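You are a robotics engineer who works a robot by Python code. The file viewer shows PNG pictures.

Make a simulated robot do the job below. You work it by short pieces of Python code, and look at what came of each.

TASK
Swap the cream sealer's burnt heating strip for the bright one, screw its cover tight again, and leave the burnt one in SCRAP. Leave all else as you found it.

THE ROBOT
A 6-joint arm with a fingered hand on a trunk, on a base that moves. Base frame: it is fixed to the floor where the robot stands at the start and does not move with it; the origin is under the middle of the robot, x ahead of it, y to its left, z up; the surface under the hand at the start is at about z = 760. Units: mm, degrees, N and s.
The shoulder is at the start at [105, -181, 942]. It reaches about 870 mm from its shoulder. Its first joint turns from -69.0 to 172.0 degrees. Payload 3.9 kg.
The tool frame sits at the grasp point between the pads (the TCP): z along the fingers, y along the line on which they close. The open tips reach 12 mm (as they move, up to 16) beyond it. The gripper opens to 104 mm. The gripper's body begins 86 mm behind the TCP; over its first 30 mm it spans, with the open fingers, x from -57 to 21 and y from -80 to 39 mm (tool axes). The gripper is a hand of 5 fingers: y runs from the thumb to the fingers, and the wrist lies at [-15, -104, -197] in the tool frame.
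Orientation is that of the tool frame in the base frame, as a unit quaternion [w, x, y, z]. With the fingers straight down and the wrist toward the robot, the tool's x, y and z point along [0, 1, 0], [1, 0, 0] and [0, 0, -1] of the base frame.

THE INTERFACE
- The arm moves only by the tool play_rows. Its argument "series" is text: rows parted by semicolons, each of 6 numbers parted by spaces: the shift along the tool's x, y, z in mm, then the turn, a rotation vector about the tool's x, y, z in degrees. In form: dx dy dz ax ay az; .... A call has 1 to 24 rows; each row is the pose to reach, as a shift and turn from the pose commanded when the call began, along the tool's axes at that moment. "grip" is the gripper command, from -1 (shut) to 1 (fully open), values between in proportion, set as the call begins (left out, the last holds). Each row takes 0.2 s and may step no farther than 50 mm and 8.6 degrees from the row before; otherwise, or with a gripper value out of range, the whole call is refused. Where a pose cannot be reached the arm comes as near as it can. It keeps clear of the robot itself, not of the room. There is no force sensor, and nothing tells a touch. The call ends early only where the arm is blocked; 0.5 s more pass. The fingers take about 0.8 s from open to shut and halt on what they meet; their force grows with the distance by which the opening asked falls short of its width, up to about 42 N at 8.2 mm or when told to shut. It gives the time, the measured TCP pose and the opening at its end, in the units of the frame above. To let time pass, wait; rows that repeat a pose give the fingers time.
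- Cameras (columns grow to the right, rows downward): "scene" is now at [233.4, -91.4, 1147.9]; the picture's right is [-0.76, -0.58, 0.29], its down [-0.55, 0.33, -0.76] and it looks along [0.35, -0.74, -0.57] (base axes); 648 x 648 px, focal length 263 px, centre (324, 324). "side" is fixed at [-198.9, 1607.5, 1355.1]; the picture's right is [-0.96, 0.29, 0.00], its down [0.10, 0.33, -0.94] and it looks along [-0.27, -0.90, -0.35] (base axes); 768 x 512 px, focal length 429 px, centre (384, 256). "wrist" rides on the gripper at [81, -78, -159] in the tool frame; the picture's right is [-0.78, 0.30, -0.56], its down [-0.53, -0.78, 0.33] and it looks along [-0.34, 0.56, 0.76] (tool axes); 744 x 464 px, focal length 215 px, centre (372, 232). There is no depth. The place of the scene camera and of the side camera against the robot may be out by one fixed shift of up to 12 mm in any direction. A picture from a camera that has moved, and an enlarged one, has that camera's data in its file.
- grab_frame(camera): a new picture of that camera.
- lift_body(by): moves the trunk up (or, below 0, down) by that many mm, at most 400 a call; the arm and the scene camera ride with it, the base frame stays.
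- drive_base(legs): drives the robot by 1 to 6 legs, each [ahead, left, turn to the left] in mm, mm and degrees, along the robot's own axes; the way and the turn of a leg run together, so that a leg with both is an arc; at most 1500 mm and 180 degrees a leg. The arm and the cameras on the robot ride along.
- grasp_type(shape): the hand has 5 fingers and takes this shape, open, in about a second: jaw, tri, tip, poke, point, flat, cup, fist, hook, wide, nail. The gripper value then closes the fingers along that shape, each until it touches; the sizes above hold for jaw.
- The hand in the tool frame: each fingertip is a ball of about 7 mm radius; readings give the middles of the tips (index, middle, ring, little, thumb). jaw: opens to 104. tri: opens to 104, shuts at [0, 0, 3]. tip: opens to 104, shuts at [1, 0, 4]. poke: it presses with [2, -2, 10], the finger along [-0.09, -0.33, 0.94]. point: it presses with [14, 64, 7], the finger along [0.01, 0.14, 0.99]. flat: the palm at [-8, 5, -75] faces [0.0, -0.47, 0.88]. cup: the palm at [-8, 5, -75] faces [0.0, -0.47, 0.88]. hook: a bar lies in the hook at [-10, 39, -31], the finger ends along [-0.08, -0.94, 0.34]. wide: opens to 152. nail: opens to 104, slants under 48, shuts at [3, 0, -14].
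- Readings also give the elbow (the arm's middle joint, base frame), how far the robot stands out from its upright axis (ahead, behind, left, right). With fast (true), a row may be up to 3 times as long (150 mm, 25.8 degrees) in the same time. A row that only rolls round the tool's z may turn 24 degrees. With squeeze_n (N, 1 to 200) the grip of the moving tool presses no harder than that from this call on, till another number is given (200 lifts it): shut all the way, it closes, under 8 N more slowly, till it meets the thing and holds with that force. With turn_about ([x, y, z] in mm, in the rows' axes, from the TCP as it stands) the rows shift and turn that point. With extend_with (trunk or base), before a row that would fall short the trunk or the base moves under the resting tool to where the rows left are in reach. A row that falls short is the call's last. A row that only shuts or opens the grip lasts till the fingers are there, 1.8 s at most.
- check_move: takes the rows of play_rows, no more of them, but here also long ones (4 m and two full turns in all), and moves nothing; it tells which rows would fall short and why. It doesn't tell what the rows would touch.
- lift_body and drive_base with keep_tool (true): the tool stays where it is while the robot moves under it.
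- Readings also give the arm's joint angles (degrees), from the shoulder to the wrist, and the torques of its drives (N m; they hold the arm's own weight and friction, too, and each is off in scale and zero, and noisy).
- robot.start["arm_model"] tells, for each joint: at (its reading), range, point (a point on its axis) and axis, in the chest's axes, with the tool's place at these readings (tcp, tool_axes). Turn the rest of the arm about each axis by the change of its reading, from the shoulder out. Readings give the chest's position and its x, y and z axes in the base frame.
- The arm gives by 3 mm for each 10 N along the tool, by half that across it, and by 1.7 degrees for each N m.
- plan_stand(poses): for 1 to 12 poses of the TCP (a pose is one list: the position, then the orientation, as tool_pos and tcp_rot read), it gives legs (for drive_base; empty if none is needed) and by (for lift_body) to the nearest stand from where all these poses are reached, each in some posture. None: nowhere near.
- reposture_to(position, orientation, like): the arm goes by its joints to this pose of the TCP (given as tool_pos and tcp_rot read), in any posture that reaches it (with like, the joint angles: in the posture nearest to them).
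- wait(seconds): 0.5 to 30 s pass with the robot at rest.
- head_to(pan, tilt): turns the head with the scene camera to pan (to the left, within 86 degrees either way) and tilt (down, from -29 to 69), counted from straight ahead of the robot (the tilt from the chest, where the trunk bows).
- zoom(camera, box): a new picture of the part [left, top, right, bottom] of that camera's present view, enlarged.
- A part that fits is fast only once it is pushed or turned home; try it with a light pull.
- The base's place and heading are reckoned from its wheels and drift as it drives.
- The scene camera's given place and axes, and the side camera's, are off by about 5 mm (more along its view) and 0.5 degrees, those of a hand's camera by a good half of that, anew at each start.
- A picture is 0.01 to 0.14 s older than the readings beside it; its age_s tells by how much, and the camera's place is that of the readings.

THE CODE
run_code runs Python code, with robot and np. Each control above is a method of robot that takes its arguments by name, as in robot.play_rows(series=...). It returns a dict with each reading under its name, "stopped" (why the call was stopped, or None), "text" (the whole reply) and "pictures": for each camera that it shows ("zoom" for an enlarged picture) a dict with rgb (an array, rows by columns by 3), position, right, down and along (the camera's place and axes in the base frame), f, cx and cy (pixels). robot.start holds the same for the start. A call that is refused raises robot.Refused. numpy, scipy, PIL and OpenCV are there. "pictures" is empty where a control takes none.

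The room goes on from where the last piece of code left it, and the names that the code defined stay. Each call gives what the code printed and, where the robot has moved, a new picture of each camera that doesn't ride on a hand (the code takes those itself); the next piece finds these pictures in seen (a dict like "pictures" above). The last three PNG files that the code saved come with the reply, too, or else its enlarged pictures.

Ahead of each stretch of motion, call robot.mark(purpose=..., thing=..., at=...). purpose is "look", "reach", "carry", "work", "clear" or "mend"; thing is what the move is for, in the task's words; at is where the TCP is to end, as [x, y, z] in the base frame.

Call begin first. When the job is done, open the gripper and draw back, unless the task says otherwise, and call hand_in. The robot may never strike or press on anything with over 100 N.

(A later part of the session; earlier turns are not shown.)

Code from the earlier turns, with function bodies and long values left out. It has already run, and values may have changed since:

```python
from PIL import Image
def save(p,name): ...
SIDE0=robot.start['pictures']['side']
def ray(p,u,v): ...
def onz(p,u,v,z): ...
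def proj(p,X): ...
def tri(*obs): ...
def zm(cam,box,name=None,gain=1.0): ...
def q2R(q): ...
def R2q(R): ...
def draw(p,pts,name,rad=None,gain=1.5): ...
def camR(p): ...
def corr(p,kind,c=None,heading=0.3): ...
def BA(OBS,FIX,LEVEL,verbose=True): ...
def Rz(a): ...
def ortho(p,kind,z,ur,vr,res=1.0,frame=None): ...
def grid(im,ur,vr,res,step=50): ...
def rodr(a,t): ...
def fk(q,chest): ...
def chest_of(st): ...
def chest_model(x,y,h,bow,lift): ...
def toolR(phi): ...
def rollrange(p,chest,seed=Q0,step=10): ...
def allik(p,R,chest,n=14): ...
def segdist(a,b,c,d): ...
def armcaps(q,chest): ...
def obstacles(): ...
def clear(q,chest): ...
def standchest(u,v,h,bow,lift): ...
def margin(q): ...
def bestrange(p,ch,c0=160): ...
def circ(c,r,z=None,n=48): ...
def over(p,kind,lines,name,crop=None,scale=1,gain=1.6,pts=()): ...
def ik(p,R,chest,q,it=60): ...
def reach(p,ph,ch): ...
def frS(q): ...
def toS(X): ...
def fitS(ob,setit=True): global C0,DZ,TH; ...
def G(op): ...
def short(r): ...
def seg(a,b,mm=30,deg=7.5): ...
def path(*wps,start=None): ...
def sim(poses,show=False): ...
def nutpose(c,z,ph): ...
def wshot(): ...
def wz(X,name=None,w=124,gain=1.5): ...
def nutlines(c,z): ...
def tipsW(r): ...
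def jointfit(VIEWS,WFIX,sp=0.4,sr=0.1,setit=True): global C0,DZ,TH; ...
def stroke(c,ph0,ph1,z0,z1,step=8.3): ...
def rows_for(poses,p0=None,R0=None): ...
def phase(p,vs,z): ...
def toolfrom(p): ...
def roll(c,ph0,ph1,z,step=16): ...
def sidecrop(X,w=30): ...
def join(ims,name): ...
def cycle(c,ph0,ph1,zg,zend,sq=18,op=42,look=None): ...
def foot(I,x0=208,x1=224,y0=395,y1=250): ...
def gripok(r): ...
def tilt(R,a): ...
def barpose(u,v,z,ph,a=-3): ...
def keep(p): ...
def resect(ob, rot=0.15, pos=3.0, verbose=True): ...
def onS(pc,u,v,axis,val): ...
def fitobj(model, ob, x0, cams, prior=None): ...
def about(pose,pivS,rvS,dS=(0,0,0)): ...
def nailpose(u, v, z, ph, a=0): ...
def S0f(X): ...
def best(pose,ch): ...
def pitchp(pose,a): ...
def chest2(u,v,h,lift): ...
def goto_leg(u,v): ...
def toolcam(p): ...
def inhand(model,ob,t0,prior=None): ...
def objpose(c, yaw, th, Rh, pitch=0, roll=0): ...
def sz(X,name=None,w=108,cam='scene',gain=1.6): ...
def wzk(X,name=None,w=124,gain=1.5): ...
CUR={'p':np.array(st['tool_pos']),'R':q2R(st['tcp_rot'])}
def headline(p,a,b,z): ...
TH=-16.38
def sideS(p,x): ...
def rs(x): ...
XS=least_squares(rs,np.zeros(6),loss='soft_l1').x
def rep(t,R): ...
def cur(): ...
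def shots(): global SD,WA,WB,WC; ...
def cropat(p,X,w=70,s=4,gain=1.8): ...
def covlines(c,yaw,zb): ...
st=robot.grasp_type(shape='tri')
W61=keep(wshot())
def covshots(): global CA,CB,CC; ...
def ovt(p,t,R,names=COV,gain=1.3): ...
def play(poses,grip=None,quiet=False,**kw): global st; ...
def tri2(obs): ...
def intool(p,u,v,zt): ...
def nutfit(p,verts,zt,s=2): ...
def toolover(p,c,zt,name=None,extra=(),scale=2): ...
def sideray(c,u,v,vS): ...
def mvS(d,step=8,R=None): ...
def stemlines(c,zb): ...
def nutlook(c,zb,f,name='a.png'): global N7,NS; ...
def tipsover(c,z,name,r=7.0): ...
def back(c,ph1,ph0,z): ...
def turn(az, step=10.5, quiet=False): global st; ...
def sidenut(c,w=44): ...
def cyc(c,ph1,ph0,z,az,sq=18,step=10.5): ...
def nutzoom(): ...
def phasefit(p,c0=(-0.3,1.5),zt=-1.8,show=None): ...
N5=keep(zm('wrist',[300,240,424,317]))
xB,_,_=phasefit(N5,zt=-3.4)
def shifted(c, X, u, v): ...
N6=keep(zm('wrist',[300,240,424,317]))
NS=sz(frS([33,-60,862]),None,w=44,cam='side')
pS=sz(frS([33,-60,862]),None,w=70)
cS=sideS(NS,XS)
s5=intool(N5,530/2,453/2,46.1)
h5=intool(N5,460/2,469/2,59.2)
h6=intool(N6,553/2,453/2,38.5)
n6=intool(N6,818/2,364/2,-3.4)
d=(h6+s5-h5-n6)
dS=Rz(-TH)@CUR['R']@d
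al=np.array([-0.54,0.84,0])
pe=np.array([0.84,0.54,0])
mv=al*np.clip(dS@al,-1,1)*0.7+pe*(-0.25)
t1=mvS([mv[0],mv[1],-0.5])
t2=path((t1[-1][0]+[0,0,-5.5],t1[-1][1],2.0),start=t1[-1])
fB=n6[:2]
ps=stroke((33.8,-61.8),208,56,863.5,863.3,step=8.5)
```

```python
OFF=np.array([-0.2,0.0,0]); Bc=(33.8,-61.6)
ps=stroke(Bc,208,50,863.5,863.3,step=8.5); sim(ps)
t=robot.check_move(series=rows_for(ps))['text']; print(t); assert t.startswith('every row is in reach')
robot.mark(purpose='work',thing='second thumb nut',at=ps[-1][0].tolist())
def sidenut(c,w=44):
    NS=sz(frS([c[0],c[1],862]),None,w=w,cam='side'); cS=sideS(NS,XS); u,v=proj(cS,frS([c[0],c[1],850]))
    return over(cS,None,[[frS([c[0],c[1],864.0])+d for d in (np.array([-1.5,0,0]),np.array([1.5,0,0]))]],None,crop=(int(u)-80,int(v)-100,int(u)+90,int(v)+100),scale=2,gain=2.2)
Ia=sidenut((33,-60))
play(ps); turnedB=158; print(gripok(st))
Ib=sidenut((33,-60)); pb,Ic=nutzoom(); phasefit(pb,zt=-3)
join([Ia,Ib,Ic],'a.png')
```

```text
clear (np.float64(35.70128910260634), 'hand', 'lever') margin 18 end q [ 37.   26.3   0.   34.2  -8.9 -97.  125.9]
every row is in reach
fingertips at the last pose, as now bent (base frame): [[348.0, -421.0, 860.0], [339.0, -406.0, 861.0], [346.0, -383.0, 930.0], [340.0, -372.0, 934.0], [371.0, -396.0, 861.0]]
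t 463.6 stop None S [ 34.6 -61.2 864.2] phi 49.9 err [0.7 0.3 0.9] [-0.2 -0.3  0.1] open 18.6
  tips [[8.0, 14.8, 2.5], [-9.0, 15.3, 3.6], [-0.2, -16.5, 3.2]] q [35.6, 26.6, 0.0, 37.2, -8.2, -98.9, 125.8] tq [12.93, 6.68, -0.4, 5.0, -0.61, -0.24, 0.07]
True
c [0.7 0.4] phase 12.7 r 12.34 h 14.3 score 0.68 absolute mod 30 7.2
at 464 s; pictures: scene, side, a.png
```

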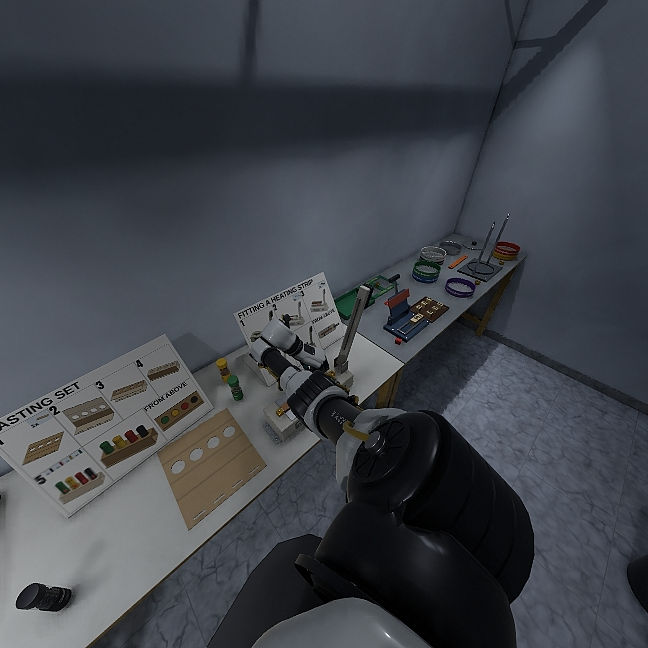

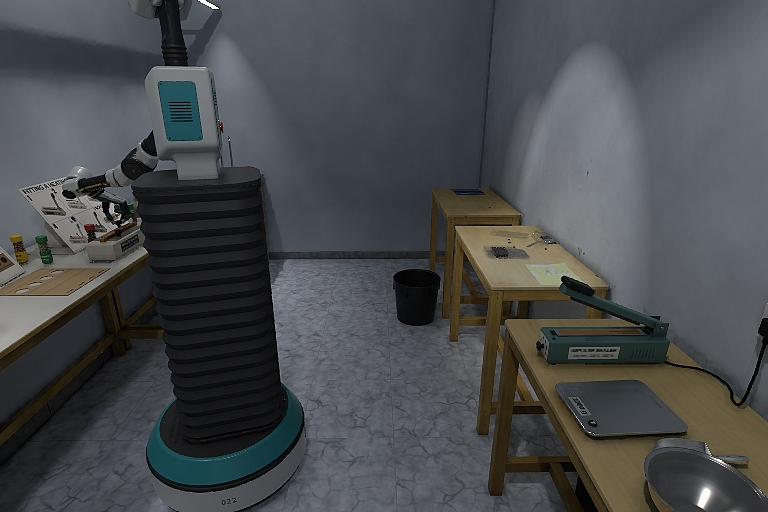

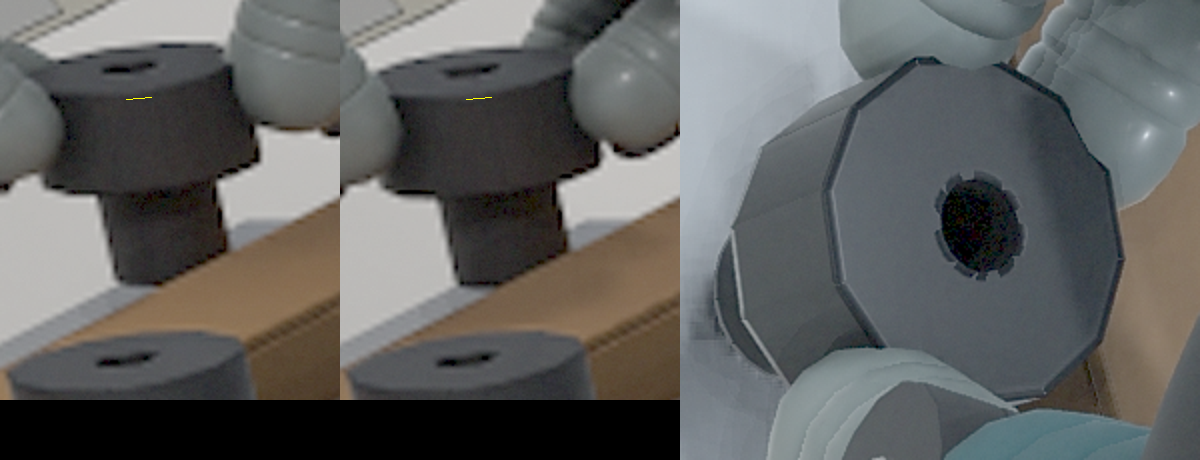

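```python
OFF=np.array([-0.3,0.5,0])
ps=[cur()]+back(Bc,50,210,863.0); sim(ps)
t=robot.check_move(series=rows_for(ps))['text']; print(t); assert t.startswith('every row is in reach')
ims=[]
for z in (863.0,862.7,862.4,862.1):
    cyc(Bc,50,210,z,160); turnedB+=160; ims.append(sidenut((33,-60)))
    pb,Ic=nutzoom(); phasefit(pb,zt=-3)
    if not gripok(st): print('grip changed'); break
join(ims,'b.png'); print(turnedB)
```

```text
clear (np.float64(25.461428700079836), 'j7', 'lever') margin 18 end q [ -3.9  56.4   0.   72.6  82.6 -45.9 -40.9]
every row is in reach
fingertips at the last pose, as now bent (base frame): [[368.0, -394.0, 861.0], [372.0, -410.0, 860.0], [358.0, -430.0, 930.0], [360.0, -442.0, 934.0], [339.0, -409.0, 861.0]]
t 472.5 stop None S [ 33.1 -60.6 862.2] phi 49.8 err [-0.9  1.1 -0.8] [-0.3 -0.1  0.2] open 16.5
  tips [[9.3, 14.8, 3.8], [-9.0, 15.3, 3.8], [0.8, -18.0, 2.8]] q [35.9, 26.4, 0.0, 36.5, -8.6, -98.6, 126.0] tq [13.83, 7.17, -0.59, 5.71, -1.03, -0.31, 0.03]
c [0.1 1.3] phase 17.3 r 12.46 h 14.0 score 0.67 absolute mod 30 2.6
t 481.9 stop None S [ 34.9 -61.9 863. ] phi 49.8 err [ 0.4 -0.6  0.3] [-0.1 -0.2  0.2] open 16.8
  tips [[9.1, 14.4, 4.2], [-8.2, 15.6, 4.1], [1.4, -17.5, 3.4]] q [36.0, 26.5, 0.0, 36.4, -8.4, -98.4, 126.0] tq [15.69, 9.15, -0.66, 6.57, -1.68, -0.12, 0.2]
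c [-0.6  1.1] phase 20.1 r 12.36 h 14.5 score 0.67 absolute mod 30 29.6
t 491.0 stop None S [ 34.3 -60.7 863.5] phi 49.9 err [0.2 0.7 1.1] [ 0.  -0.2  0.1] open 19.7
  tips [[9.0, 14.8, 4.0], [-8.5, 14.7, 3.6], [0.1, -16.4, 2.1]] q [35.6, 26.5, 0.0, 37.2, -8.2, -98.7, 126.0] tq [13.07, 9.56, -0.44, 5.93, -1.56, -0.91, -0.01]
c [0.3 1.1] phase 21.2 r 12.37 h 14.3 score 0.66 absolute mod 30 28.8
t 500.0 stop None S [ 34.4 -60.6 861.5] phi 49.9 err [ 0.3  0.8 -0.6] [-0.2 -0.3  0.1] open 19.2
  tips [[8.6, 14.8, 3.7], [-9.8, 15.5, 3.0], [0.0, -17.1, 1.6]] q [36.1, 26.4, 0.0, 36.2, -8.5, -98.3, 125.8] tq [14.74, 8.6, -0.49, 6.03, -1.46, 0.14, 0.16]
c [0.6 1. ] phase 6.3 r 12.33 h 14.0 score 0.65 absolute mod 30 13.7
798
at 500 s; pictures: scene, side, b.png
```

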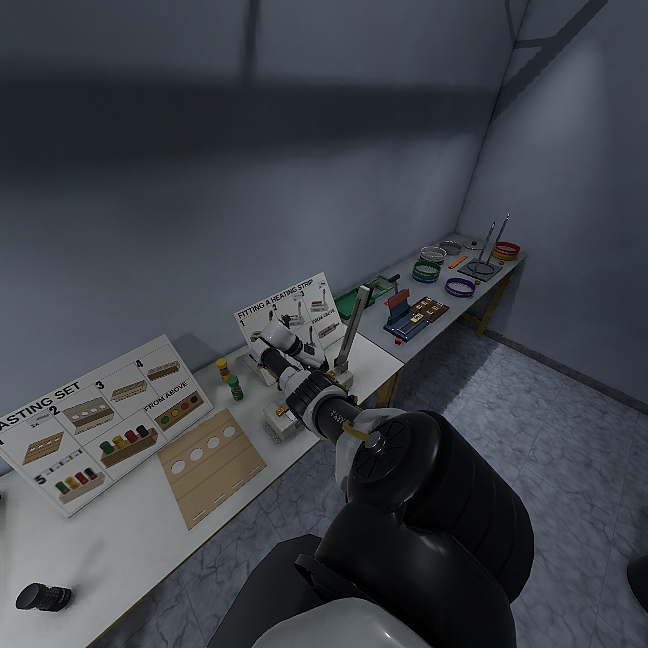

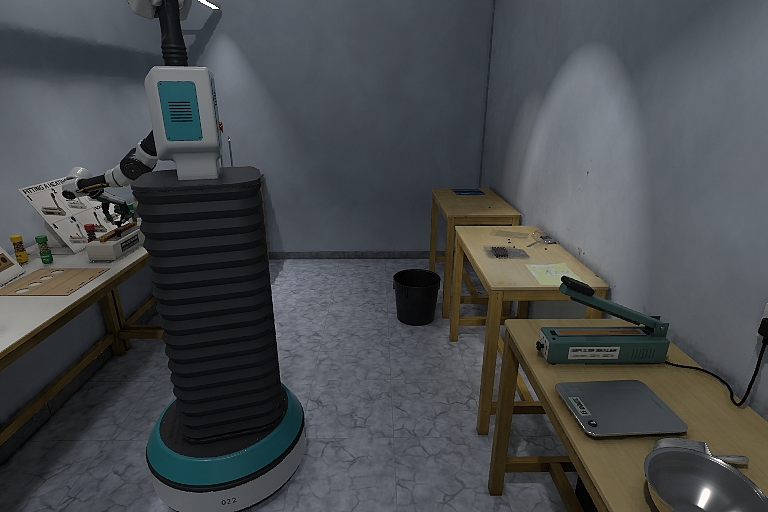

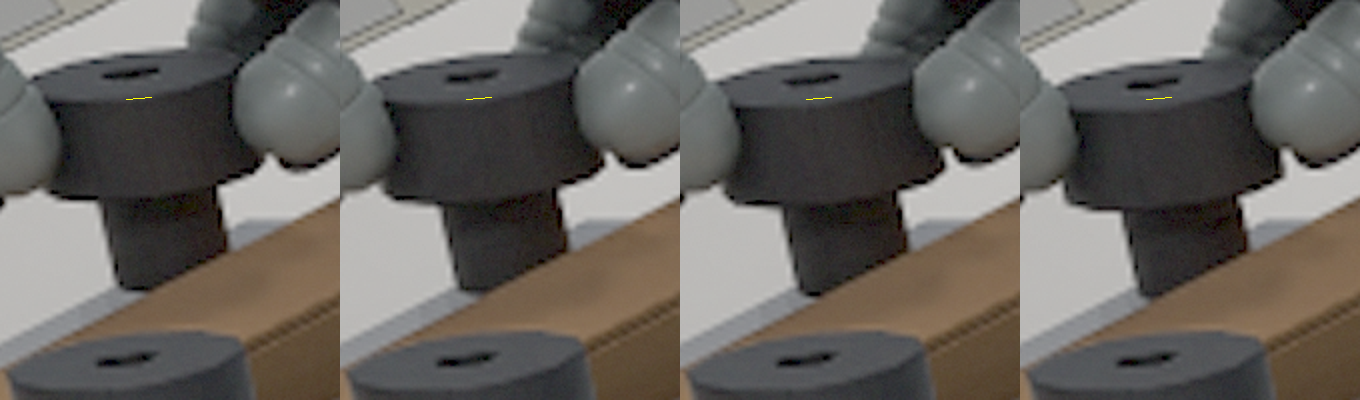

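```python
ims=[]
for z in (861.9,861.7,861.6,861.5):
    cyc(Bc,50,210,z,160); turnedB+=160; ims.append(sidenut((33,-60)))
    pb,Ic=nutzoom(); xb,ab,_=phasefit(pb,zt=-2.5)
    if not gripok(st): print('grip changed'); break
join(ims,'b.png'); print(turnedB); Ic.save('a.png')
```

```text
t 508.9 stop None S [ 34.3 -61.5 862.3] phi 49.8 err [-0.  -0.1  0.4] [-0.1 -0.2  0.2] open 16.3
  tips [[8.9, 14.4, 4.1], [-8.2, 14.7, 4.0], [-2.0, -17.8, 3.1]] q [36.2, 26.4, 0.0, 35.9, -8.5, -98.3, 126.0] tq [14.79, 8.19, -0.49, 5.88, -1.23, -0.01, 0.18]
c [0.4 0.6] phase 8.7 r 12.34 h 14.0 score 0.67 absolute mod 30 11.2
t 518.0 stop None S [ 34.2 -61.4 862.4] phi 50.3 err [-0.1  0.   0.7] [ 0.1 -0.1 -0.3] open 16.6
  tips [[8.7, 14.6, 4.3], [-9.3, 14.1, 4.4], [-0.9, -16.5, 3.0]] q [35.3, 26.4, 0.0, 37.4, -8.3, -98.6, 125.8] tq [14.0, 10.1, -0.55, 5.85, -1.55, -0.79, 0.03]
c [0.9 0.7] phase 14.9 r 12.34 h 14.1 score 0.66 absolute mod 30 5.5
t 526.9 stop None S [ 33.7 -60.4 862.3] phi 50.0 err [-0.3  1.1  0.7] [-0.2 -0.3 -0. ] open 19.4
  tips [[8.4, 15.6, 3.8], [-7.8, 16.4, 3.7], [-0.7, -17.0, 1.0]] q [35.7, 26.4, 0.0, 36.8, -8.3, -98.6, 125.9] tq [13.1, 9.54, -0.53, 5.6, -1.66, -0.81, 0.11]
c [0.9 0.6] phase 16.2 r 12.29 h 14.3 score 0.63 absolute mod 30 3.9
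t 536.1 stop None S [ 34.1 -61.8 862.1] phi 50.0 err [-0.3 -0.3  0.6] [ 0.  0. -0.] open 17.9
  tips [[7.7, 14.9, 3.8], [-9.2, 15.0, 4.1], [-1.2, -16.6, 2.7]] q [35.7, 26.5, 0.0, 36.8, -8.3, -98.2, 126.0] tq [13.99, 10.46, -0.72, 5.77, -1.89, -0.4, 0.11]
c [ 0.7 -0.4] phase 19.0 r 12.17 h 14.0 score 0.65 absolute mod 30 1.0
1438
at 536 s; pictures: scene, side, b.png, a.png
```

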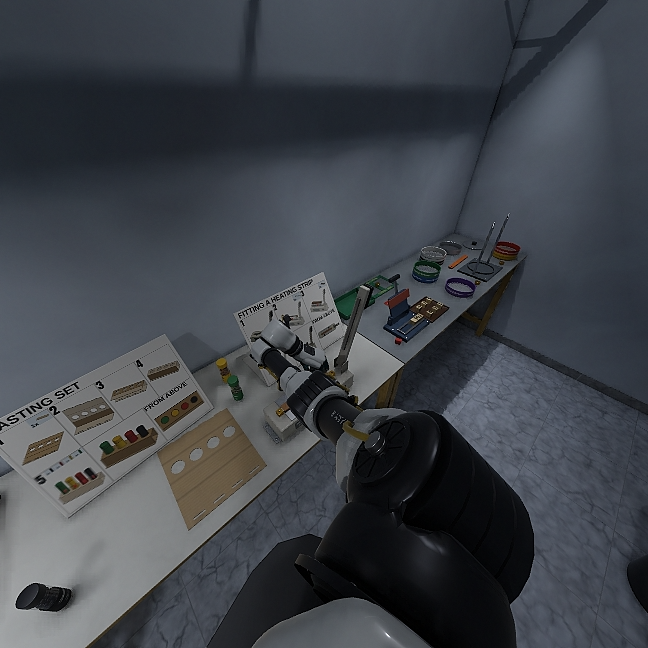

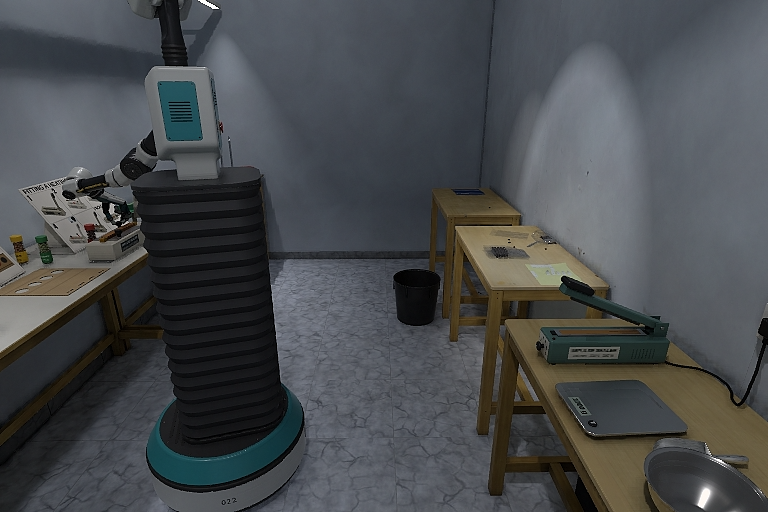

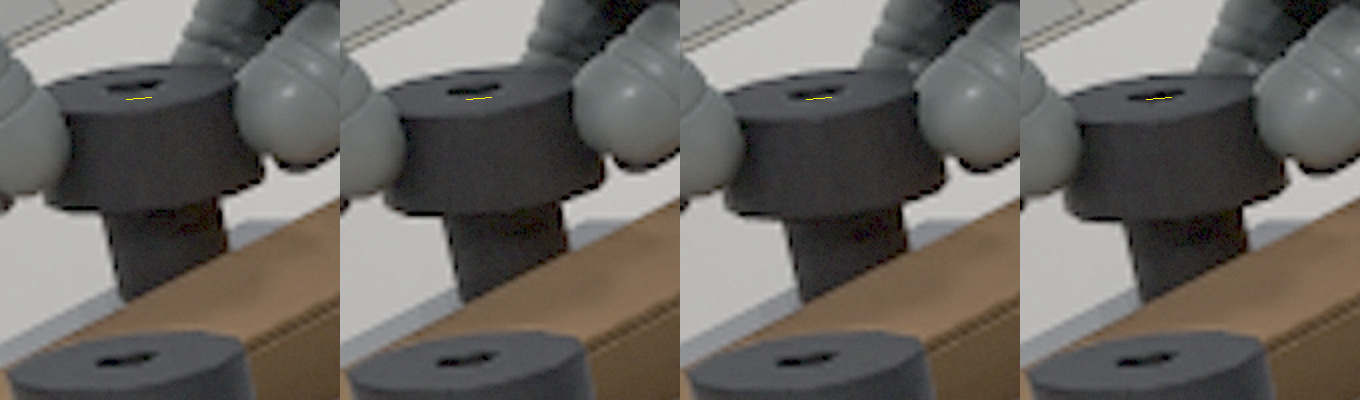

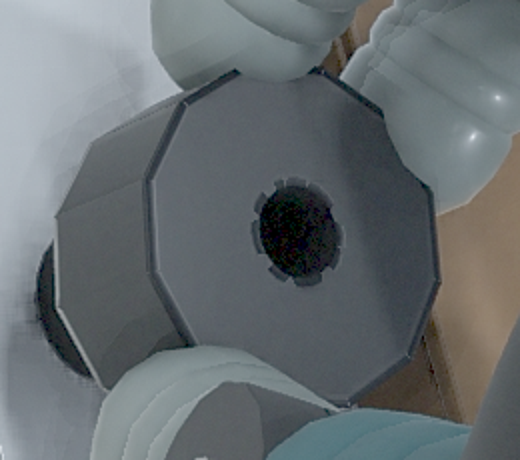

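```python
play([cur()]+back(Bc,50,198,861.4),grip=G(44),quiet=True)
play([cur()],grip=G(12),squeeze_n=22); assert gripok(st)
pa,Ia=nutzoom(); phasefit(pa,zt=-2.3)
turn(108,step=9)
pb,Ib=nutzoom(); phasefit(pb,zt=-2.3)
join([Ia,Ib,sidenut((33,-60))],'a.png')
```

```text
t 542.1 stop None S [ 33.4 -62.2 862.1] phi 198.0 err [-0.  -0.8  0.7] [ 0.  0. -0.] open 17.4
  tips [[10.3, 14.9, 3.5], [-7.8, 15.9, 4.3], [0.6, -17.4, 2.3]] q [-10.3, 56.6, 0.0, 80.1, 68.4, -38.2, -16.5] tq [6.22, 15.49, -0.72, 3.87, -0.61, 0.28, 0.15]
c [0.4 1.3] phase 15.0 r 12.55 h 14.2 score 0.69 absolute mod 30 3.0
t 545.4 stop None S [ 34.3 -61.3 860.9] phi 90.3 err [ 0.1 -0.3 -0.5] [ 0.2 -0.3 -0.3] open 16.2
  tips [[10.2, 13.5, 4.5], [-7.9, 15.5, 4.0], [0.6, -17.4, 2.3]] q [14.0, 29.4, 0.0, 67.7, -8.3, -88.6, 97.4] tq [10.47, 11.73, -0.58, 6.96, -1.76, -0.16, 0.14]
c [0.8 0.3] phase 10.5 r 12.56 h 13.7 score 0.68 absolute mod 30 19.8
at 545 s; pictures: scene, side, a.png
```

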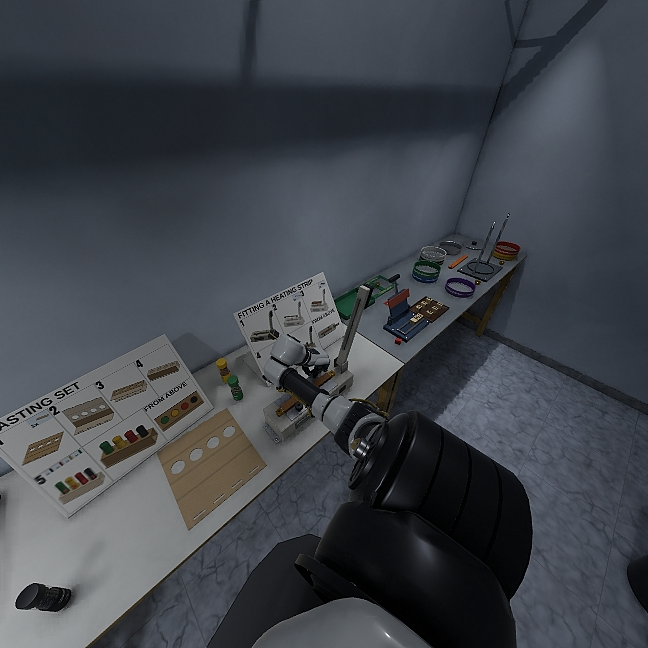

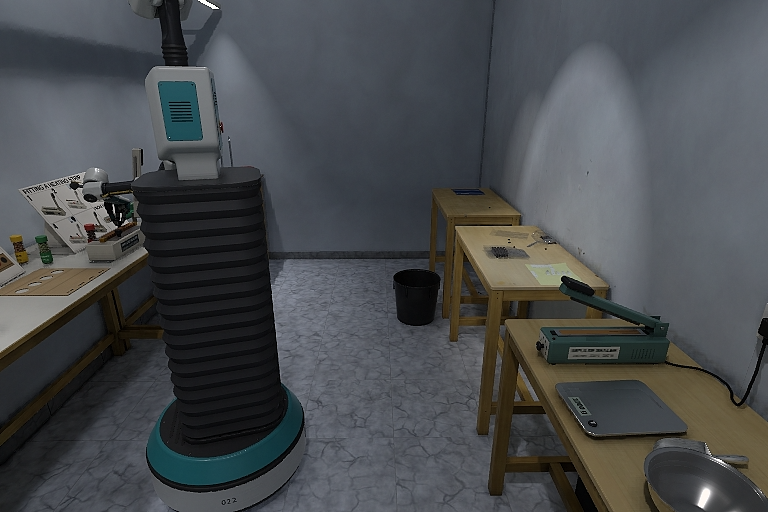

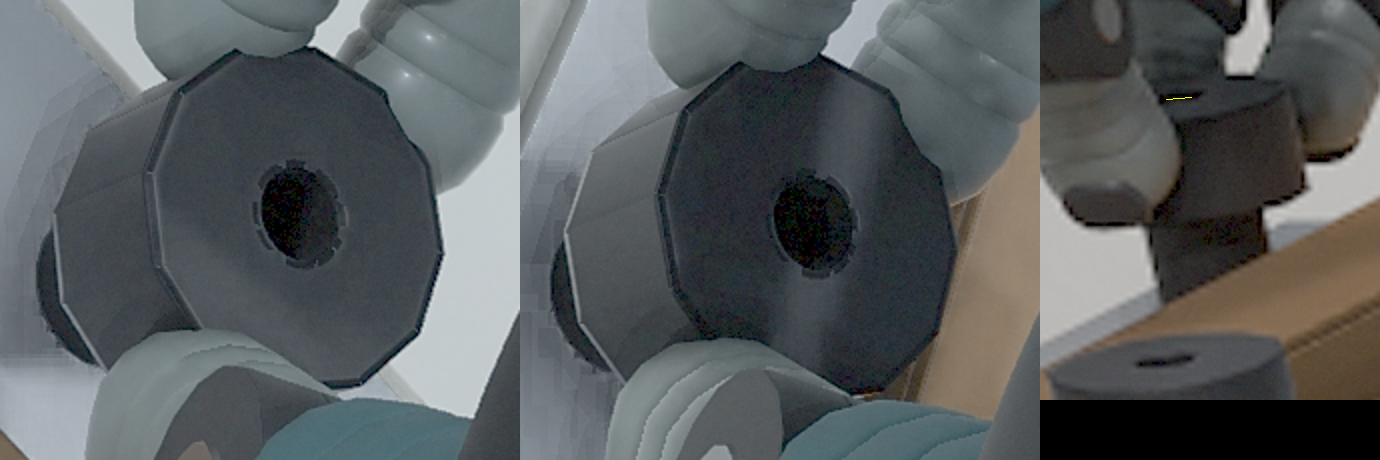

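```python
turn(25,step=5)
pc_,Ic=nutzoom(); phasefit(pc_,zt=-2.3)
join([Ib,Ic,sidenut((33,-60))],'a.png')
```

```text
t 546.9 stop None S [ 33.9 -62.6 861.1] phi 65.4 err [-0.7 -1.1 -0.3] [ 0.1 -0.  -0.4] open 16.0
  tips [[9.0, 14.1, 4.2], [-7.9, 15.5, 4.0], [-2.5, -17.4, 1.4]] q [26.0, 27.0, 0.0, 51.7, -9.3, -96.8, 114.8] tq [12.23, 10.97, -0.64, 5.87, -1.88, -1.19, 0.26]
c [ 0. -1.] phase 4.5 r 12.81 h 13.2 score 0.58 absolute mod 30 0.9
at 547 s; pictures: scene, side, a.png
```

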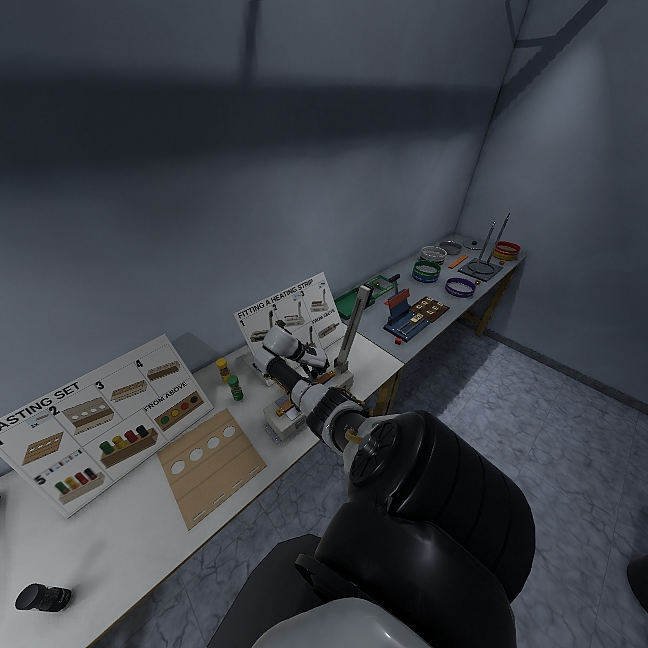

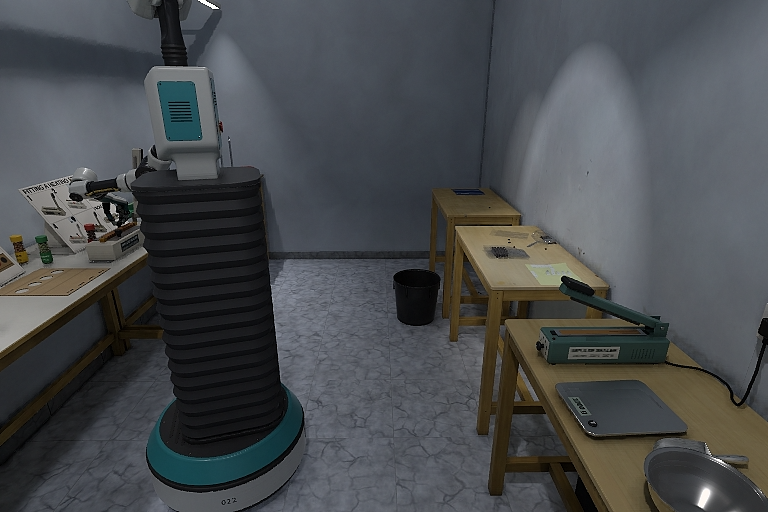

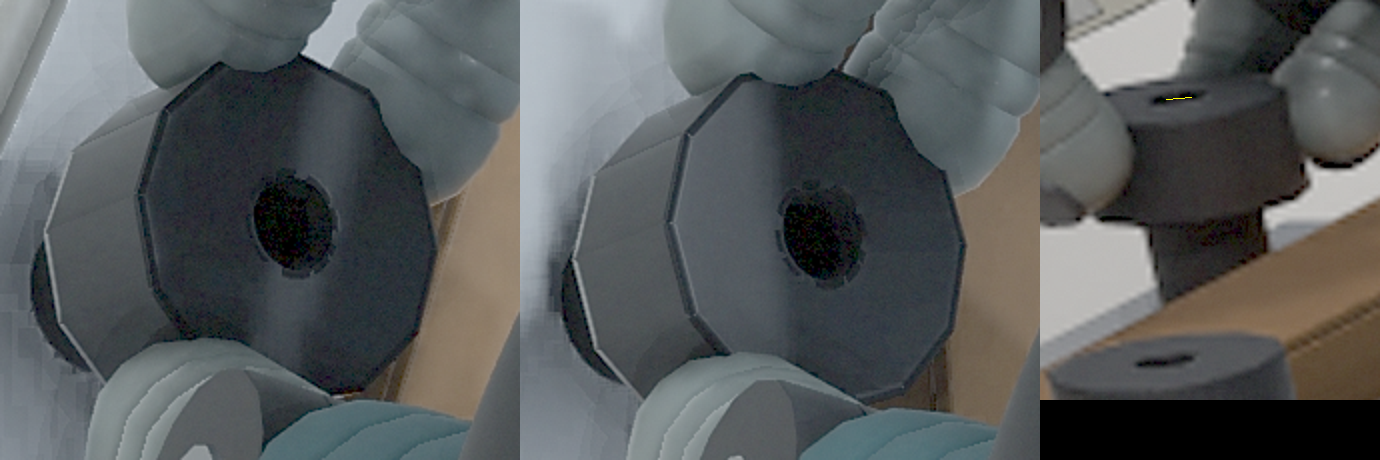

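```python
turn(15,step=5)
pd_,Id=nutzoom(); phasefit(pd_,c0=(0,0),zt=-2.3)
join([Ic,Id,sidenut((33,-60))],'a.png')
```

```text
t 548.1 stop None S [ 34.8 -62.2 860.3] phi 50.4 err [ 0.2 -0.9 -1.1] [ 0.1 -0.1 -0.4] open 15.7
  tips [[9.1, 13.3, 3.9], [-8.9, 15.1, 4.9], [-1.9, -17.9, 3.3]] q [35.5, 26.5, 0.0, 36.9, -8.3, -98.1, 125.7] tq [13.6, 9.27, -0.44, 5.41, -1.46, -0.98, 0.22]
c [-0.6  0.1] phase 0.3 r 12.3 h 13.9 score 0.57 absolute mod 30 20.1
at 548 s; pictures: scene, side, a.png
```

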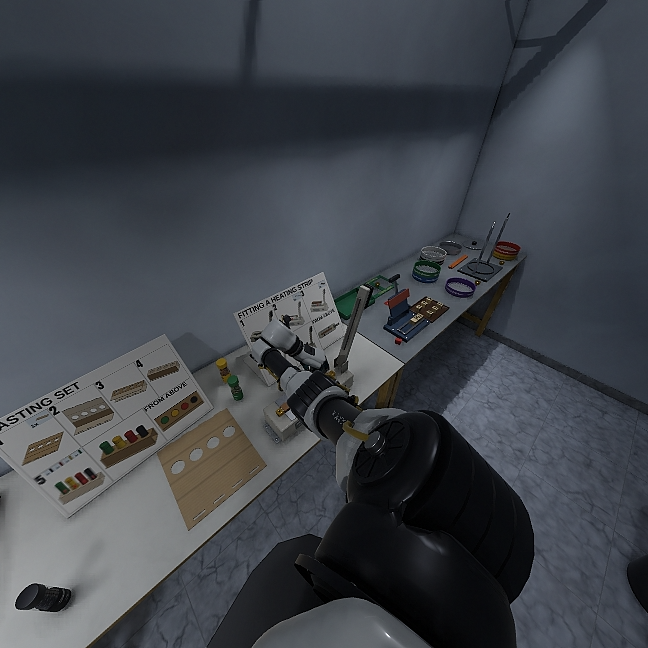

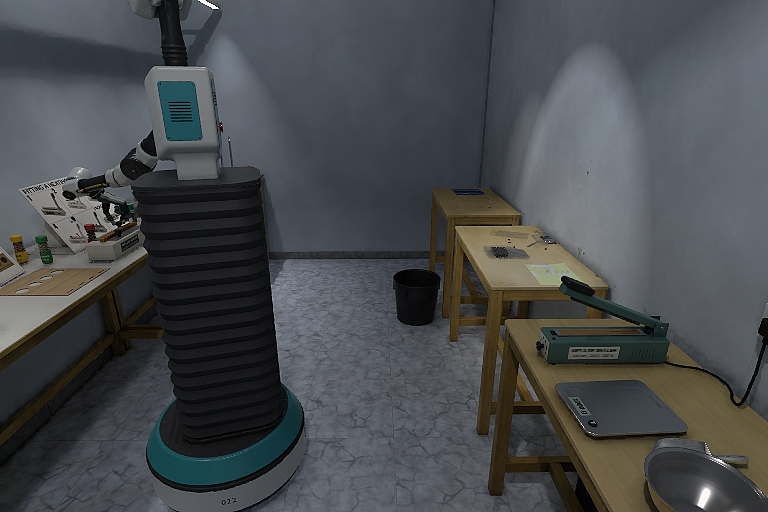

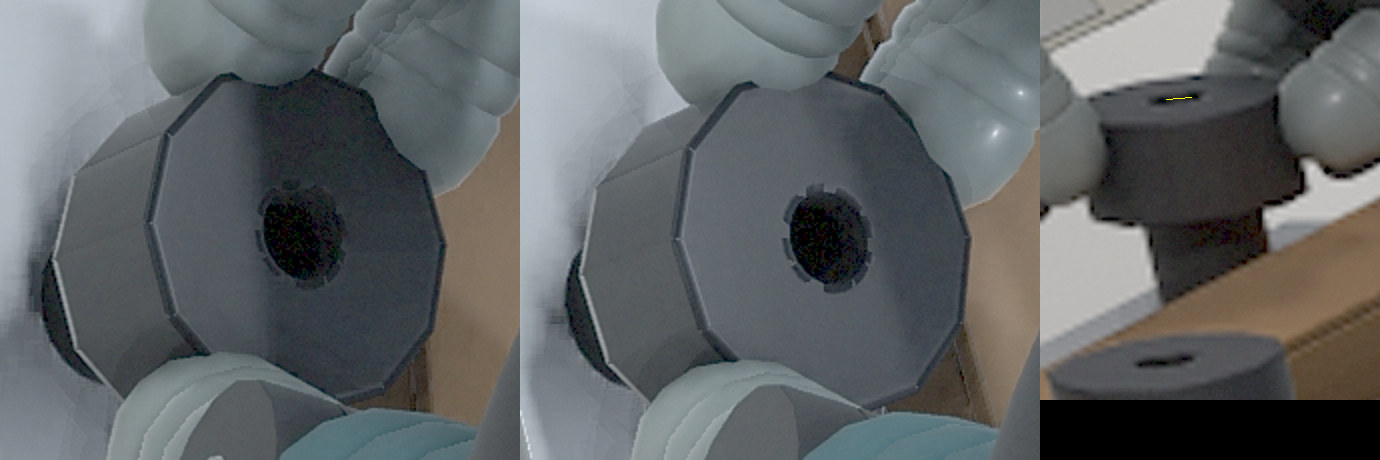

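```python
play([cur()]+back(Bc,50,128,861.4),grip=G(44),quiet=True)
p0_,I0=nutzoom(); phasefit(p0_,zt=-2.3)
play([cur()],grip=G(12),squeeze_n=25); assert gripok(st)
pa,Ia=nutzoom(); phasefit(pa,zt=-2.3)
turn(22,step=5.5)
pb,Ib=nutzoom(); phasefit(pb,c0=(0,0.5),zt=-2.3)
join([I0,Ia,Ib],'a.png')
```

```text
c [ 1.8 -0.3] phase 21.5 r 12.25 h 14.9 score 0.69 absolute mod 30 16.7
t 553.2 stop None S [ 33.  -61.3 861.2] phi 128.2 err [-0.8 -0.  -0.2] [-0.  -0.4 -0.2] open 18.7
  tips [[9.2, 15.7, 4.1], [-10.0, 14.8, 2.8], [-0.4, -16.8, 1.9]] q [-1.8, 37.5, 0.0, 82.4, 2.2, -68.1, 72.6] tq [7.79, 13.37, -0.47, 6.13, -1.63, 0.36, 0.12]
c [1.4 0.7] phase 18.8 r 12.49 h 14.2 score 0.65 absolute mod 30 19.4
t 554.5 stop None S [ 35.6 -60.3 862.4] phi 106.2 err [1.7 0.2 1. ] [ 0.1 -0.  -0.2] open 16.5
  tips [[9.0, 13.0, 2.9], [-9.2, 15.1, 3.8], [-6.1, -16.4, 1.3]] q [7.1, 32.1, 0.0, 75.1, -5.3, -80.7, 87.0] tq [8.07, 11.37, -0.56, 5.64, -1.64, -0.67, 0.13]
c [-0.6  0.2] phase 27.1 r 12.51 h 13.5 score 0.63 absolute mod 30 19.1
at 555 s; pictures: scene, side, a.png
```

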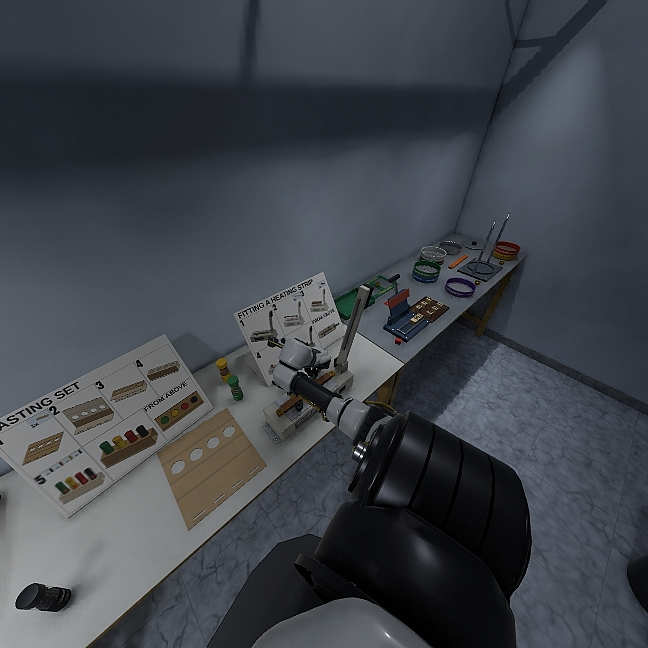

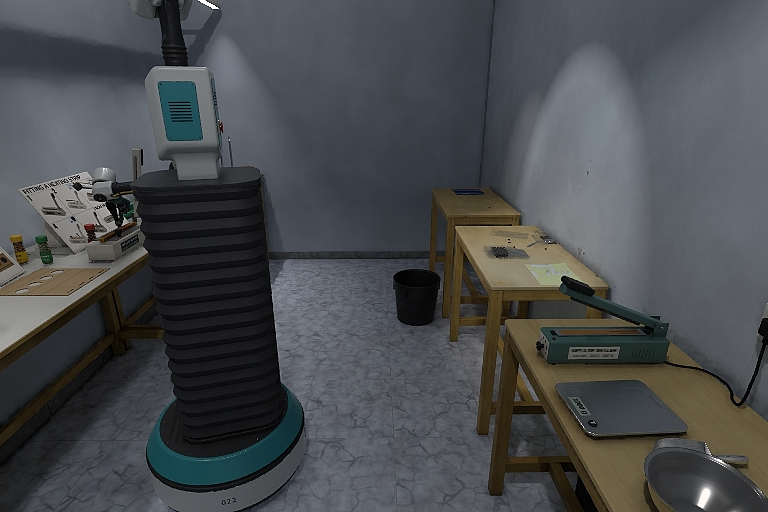

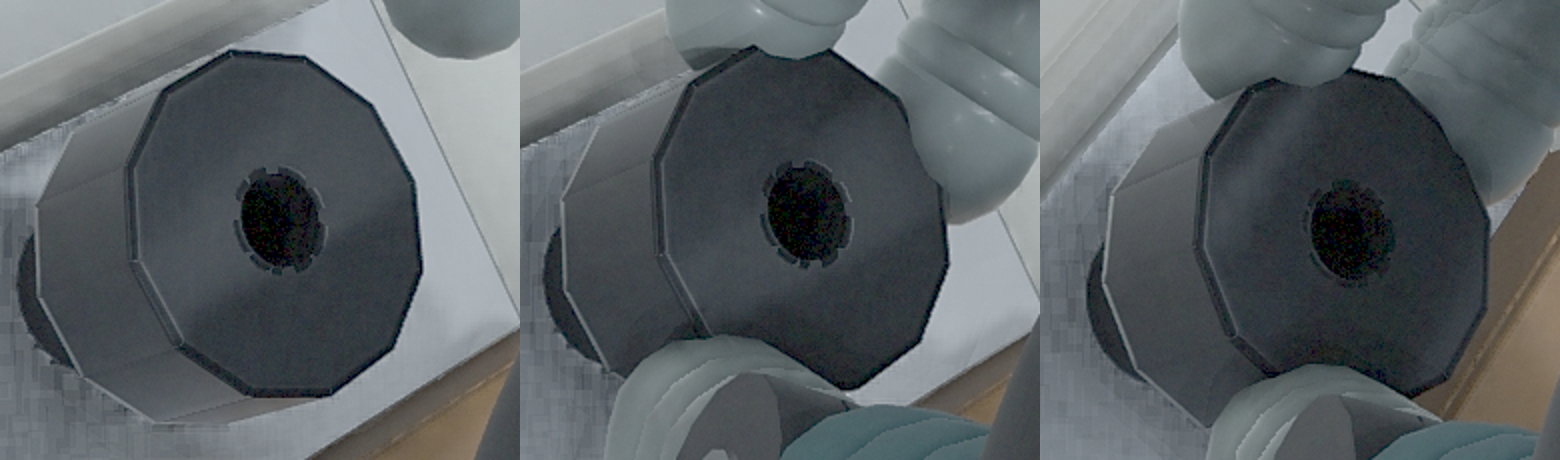

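```python
for k,v in list(globals().items()):
    if isinstance(v,dict) and 'rgb' in v and 'position' in v:
        pos=np.array(v['position'])
        if pos[1]>1000: print(k,'side',round(v['f']),round(v['cx']),round(v['cy']),v['rgb'].shape)
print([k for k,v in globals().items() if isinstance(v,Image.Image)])
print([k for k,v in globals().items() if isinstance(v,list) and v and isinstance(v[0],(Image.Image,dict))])
import os; print(sorted(os.listdir('.'))[:50])
```

```text
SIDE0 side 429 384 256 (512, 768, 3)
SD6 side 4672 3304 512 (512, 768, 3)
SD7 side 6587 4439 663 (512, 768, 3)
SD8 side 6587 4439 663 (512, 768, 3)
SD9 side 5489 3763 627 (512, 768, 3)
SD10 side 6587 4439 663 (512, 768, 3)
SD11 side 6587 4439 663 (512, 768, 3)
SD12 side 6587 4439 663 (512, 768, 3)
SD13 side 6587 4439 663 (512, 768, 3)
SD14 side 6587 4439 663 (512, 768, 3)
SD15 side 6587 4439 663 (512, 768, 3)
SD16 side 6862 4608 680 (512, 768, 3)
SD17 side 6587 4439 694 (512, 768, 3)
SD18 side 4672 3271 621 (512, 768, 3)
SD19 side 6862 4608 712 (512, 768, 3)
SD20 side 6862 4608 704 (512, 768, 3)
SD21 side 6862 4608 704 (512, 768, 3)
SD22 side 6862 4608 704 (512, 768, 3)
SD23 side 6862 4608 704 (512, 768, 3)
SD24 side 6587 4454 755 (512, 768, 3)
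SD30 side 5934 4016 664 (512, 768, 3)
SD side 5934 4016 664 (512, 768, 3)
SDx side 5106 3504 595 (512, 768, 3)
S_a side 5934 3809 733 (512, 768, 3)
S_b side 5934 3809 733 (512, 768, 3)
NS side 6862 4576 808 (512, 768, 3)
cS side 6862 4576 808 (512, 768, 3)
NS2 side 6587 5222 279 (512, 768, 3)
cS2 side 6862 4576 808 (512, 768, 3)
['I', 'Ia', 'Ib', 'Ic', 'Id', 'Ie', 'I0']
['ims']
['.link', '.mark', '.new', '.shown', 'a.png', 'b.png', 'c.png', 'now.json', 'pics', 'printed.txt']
at 555 s; pictures: none, as the robot has not moved
```

```python
p1=(CUR['p']+[0,0,30],CUR['R'])
tgt=(frS([-10,120,965]),toolR(150))
ps=[cur()]+path(p1+(15,),(frS([20,0,935]),toolR(125),40),tgt+(40,))
sim(ps); t=robot.check_move(series=rows_for(ps))['text']; print(t); assert t.startswith('every row is in reach')
robot.mark(purpose='clear',thing='second thumb nut',at=tgt[0].tolist())
play(ps[:3],grip=G(46),quiet=True)
play(ps[3:],grip=1.0)
SF=robot.grab_frame(camera='side')['pictures']['side']
def raw(p,box,s=12,g=1.8):
    im=np.asarray(p['rgb']).astype(float); return Image.fromarray((255*(im/255)**(1/g)).astype(np.uint8)).crop(box).resize(((box[2]-box[0])*s,(box[3]-box[1])*s),Image.BICUBIC)
join([raw(SIDE0,(88,210,148,262)),raw(SF,(88,210,148,262))],'a.png')
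SZ=sz(frS([0,0,846]),'b.png',w=64,cam='side')
pS=sz(frS([0,0,846]),'c.png',w=110)
```

```text
clear (np.float64(57.62295497304093), 'hand', 'lever') margin 25 end q [ -3.8  22.5   0.  117.7  -6.  -89.6  51.2]
every row is in reach
fingertips at the last pose, as now bent (base frame): [[381.0, -222.0, 962.0], [369.0, -236.0, 961.0], [344.0, -232.0, 1031.0], [335.0, -241.0, 1035.0], [350.0, -211.0, 963.0]]
t 558.9 stop None S [-10.4 119.8 965.6] phi 150.1 err [-0.4 -0.   0.6] [ 0.1 -0.2 -0.1] open 98.2
  tips [[8.6, 58.3, 3.0], [-8.9, 58.7, 3.8], [-0.6, -59.2, 1.6]] q [-3.9, 22.1, 0.0, 118.5, -6.6, -90.3, 50.9] tq [7.44, 6.25, -0.42, 6.5, -1.33, 0.55, 0.05]
at 559 s; pictures: scene, side, a.png, b.png, c.png
```

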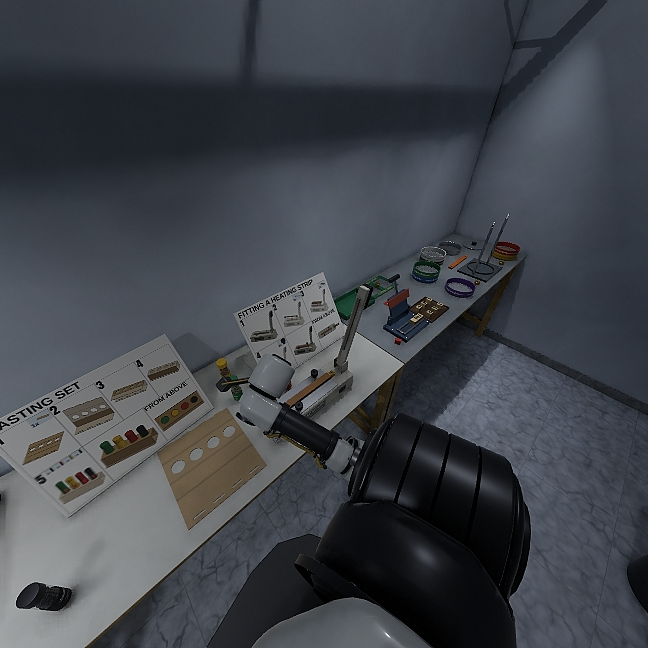

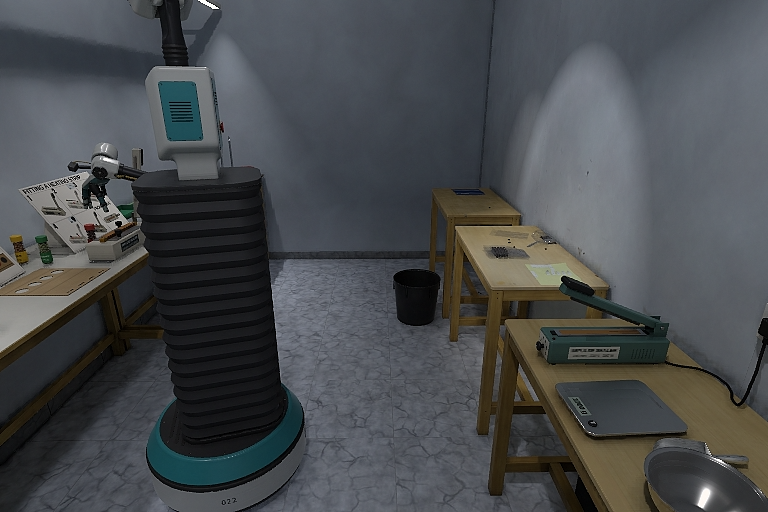

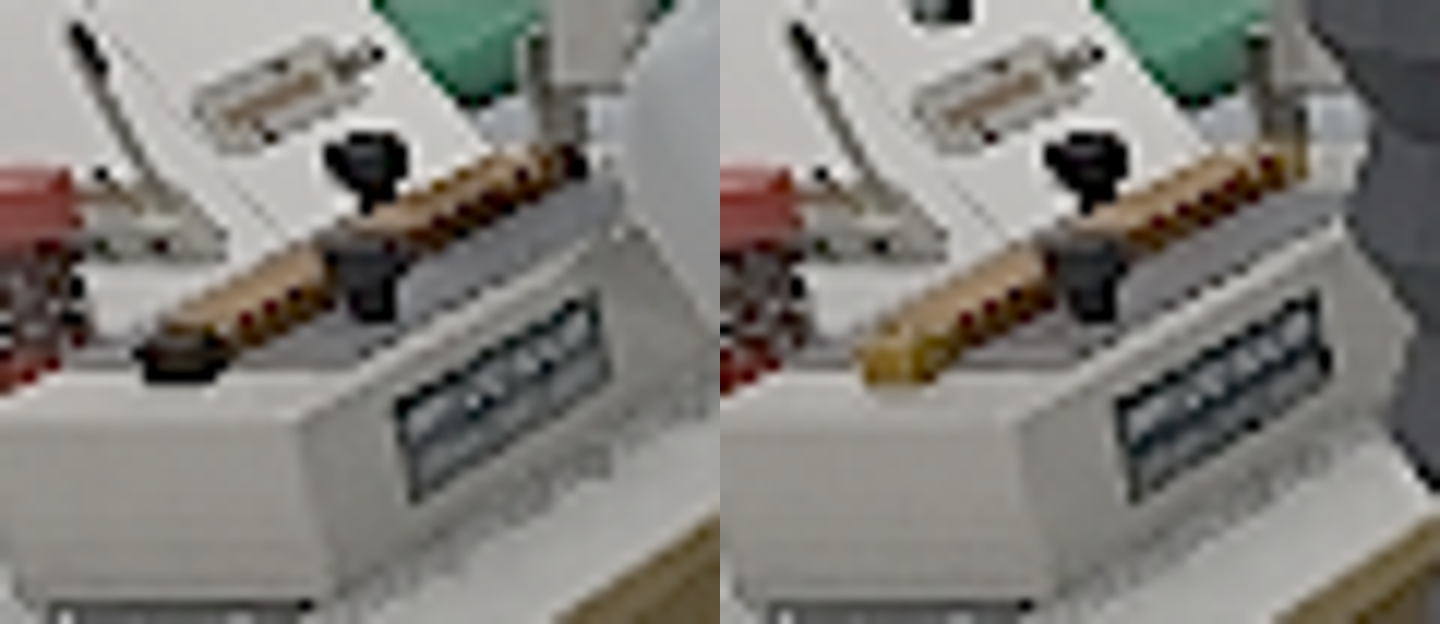

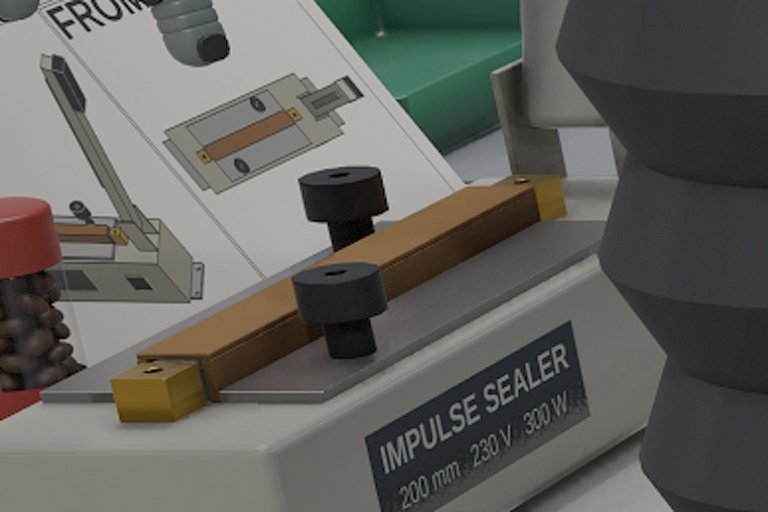

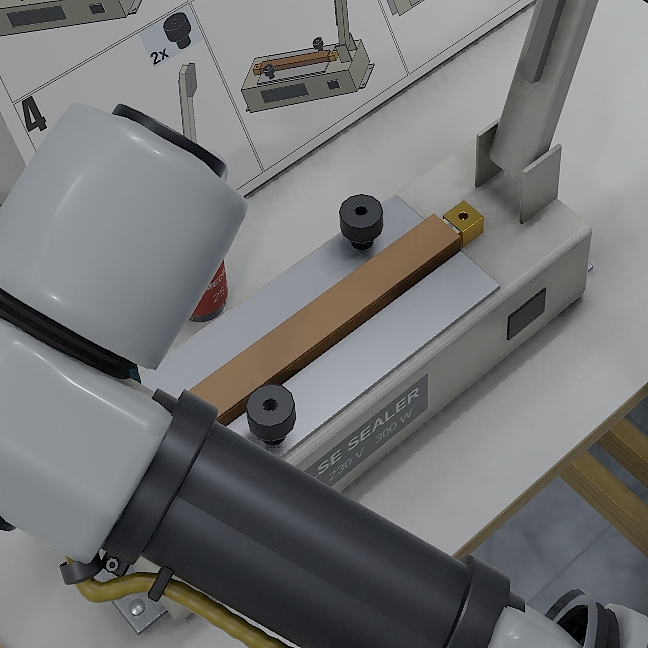

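```python
join([raw(SIDE0,(0,140,170,330),s=4),raw(SF,(0,140,170,330),s=4)],'a.png')
raw(W61,(390,100,540,250),s=5,g=1.4).save('b.png')
W=wshot(); raw(W,(0,0,744,464),s=2,g=1.5).save('c.png')
a=np.asarray(SIDE0['rgb']).astype(float).mean(2); b=np.asarray(SF['rgb']).astype(float).mean(2)
print('nut B patch start/now'); print(a[219:229,113:124].round().astype(int)); print(b[219:229,113:124].round().astype(int))
```

```text
nut B patch start/now
[[ 94  74  58 153 170 165 160 160 159 159 159]
 [ 66 173 181 181 190 196 193 191 176 161 158]
 [171 176 139 128   0   0   9   1 111 176 159]
 [156 160   0   6  24  27  15   0   0 196 159]
 [153 192   0   0   7   5   6   0   0 174 161]
 [150 178  64   0   3   9   9   0   0 177 178]
 [150 162 129  65   0   0   1   0 203 126 123]
 [148 154 165 193 132   0   0   0  48  26  31]
 [149 152 162 187 127   0  59  81  68  52  58]
 [159 176 143  38  68  85  82  76  80  66  46]]
[[ 95  74  58 152 169 165 159 159 159 156 156]
 [ 67 174 182 182 191 196 195 192 177 157 154]
 [169 174 139 130   0   0   8   3 112 171 152]
 [153 187   0   6  20  24  11   0   0 190 153]
 [152 189   0   0   1   2   0   0   0 168 154]
 [151 171 119   0   0   4   6   0   0 162 165]
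 [149 161 124  59   0   0   0   0 178 151 118]
 [148 151 161 189 134   0   0   0  59  54  52]
 [148 152 158 184 126   0  64  90  76  75  74]
 [154 171 144  46  74  92  91  83  80  87  42]]
at 559 s; pictures: a.png, b.png, c.png
```

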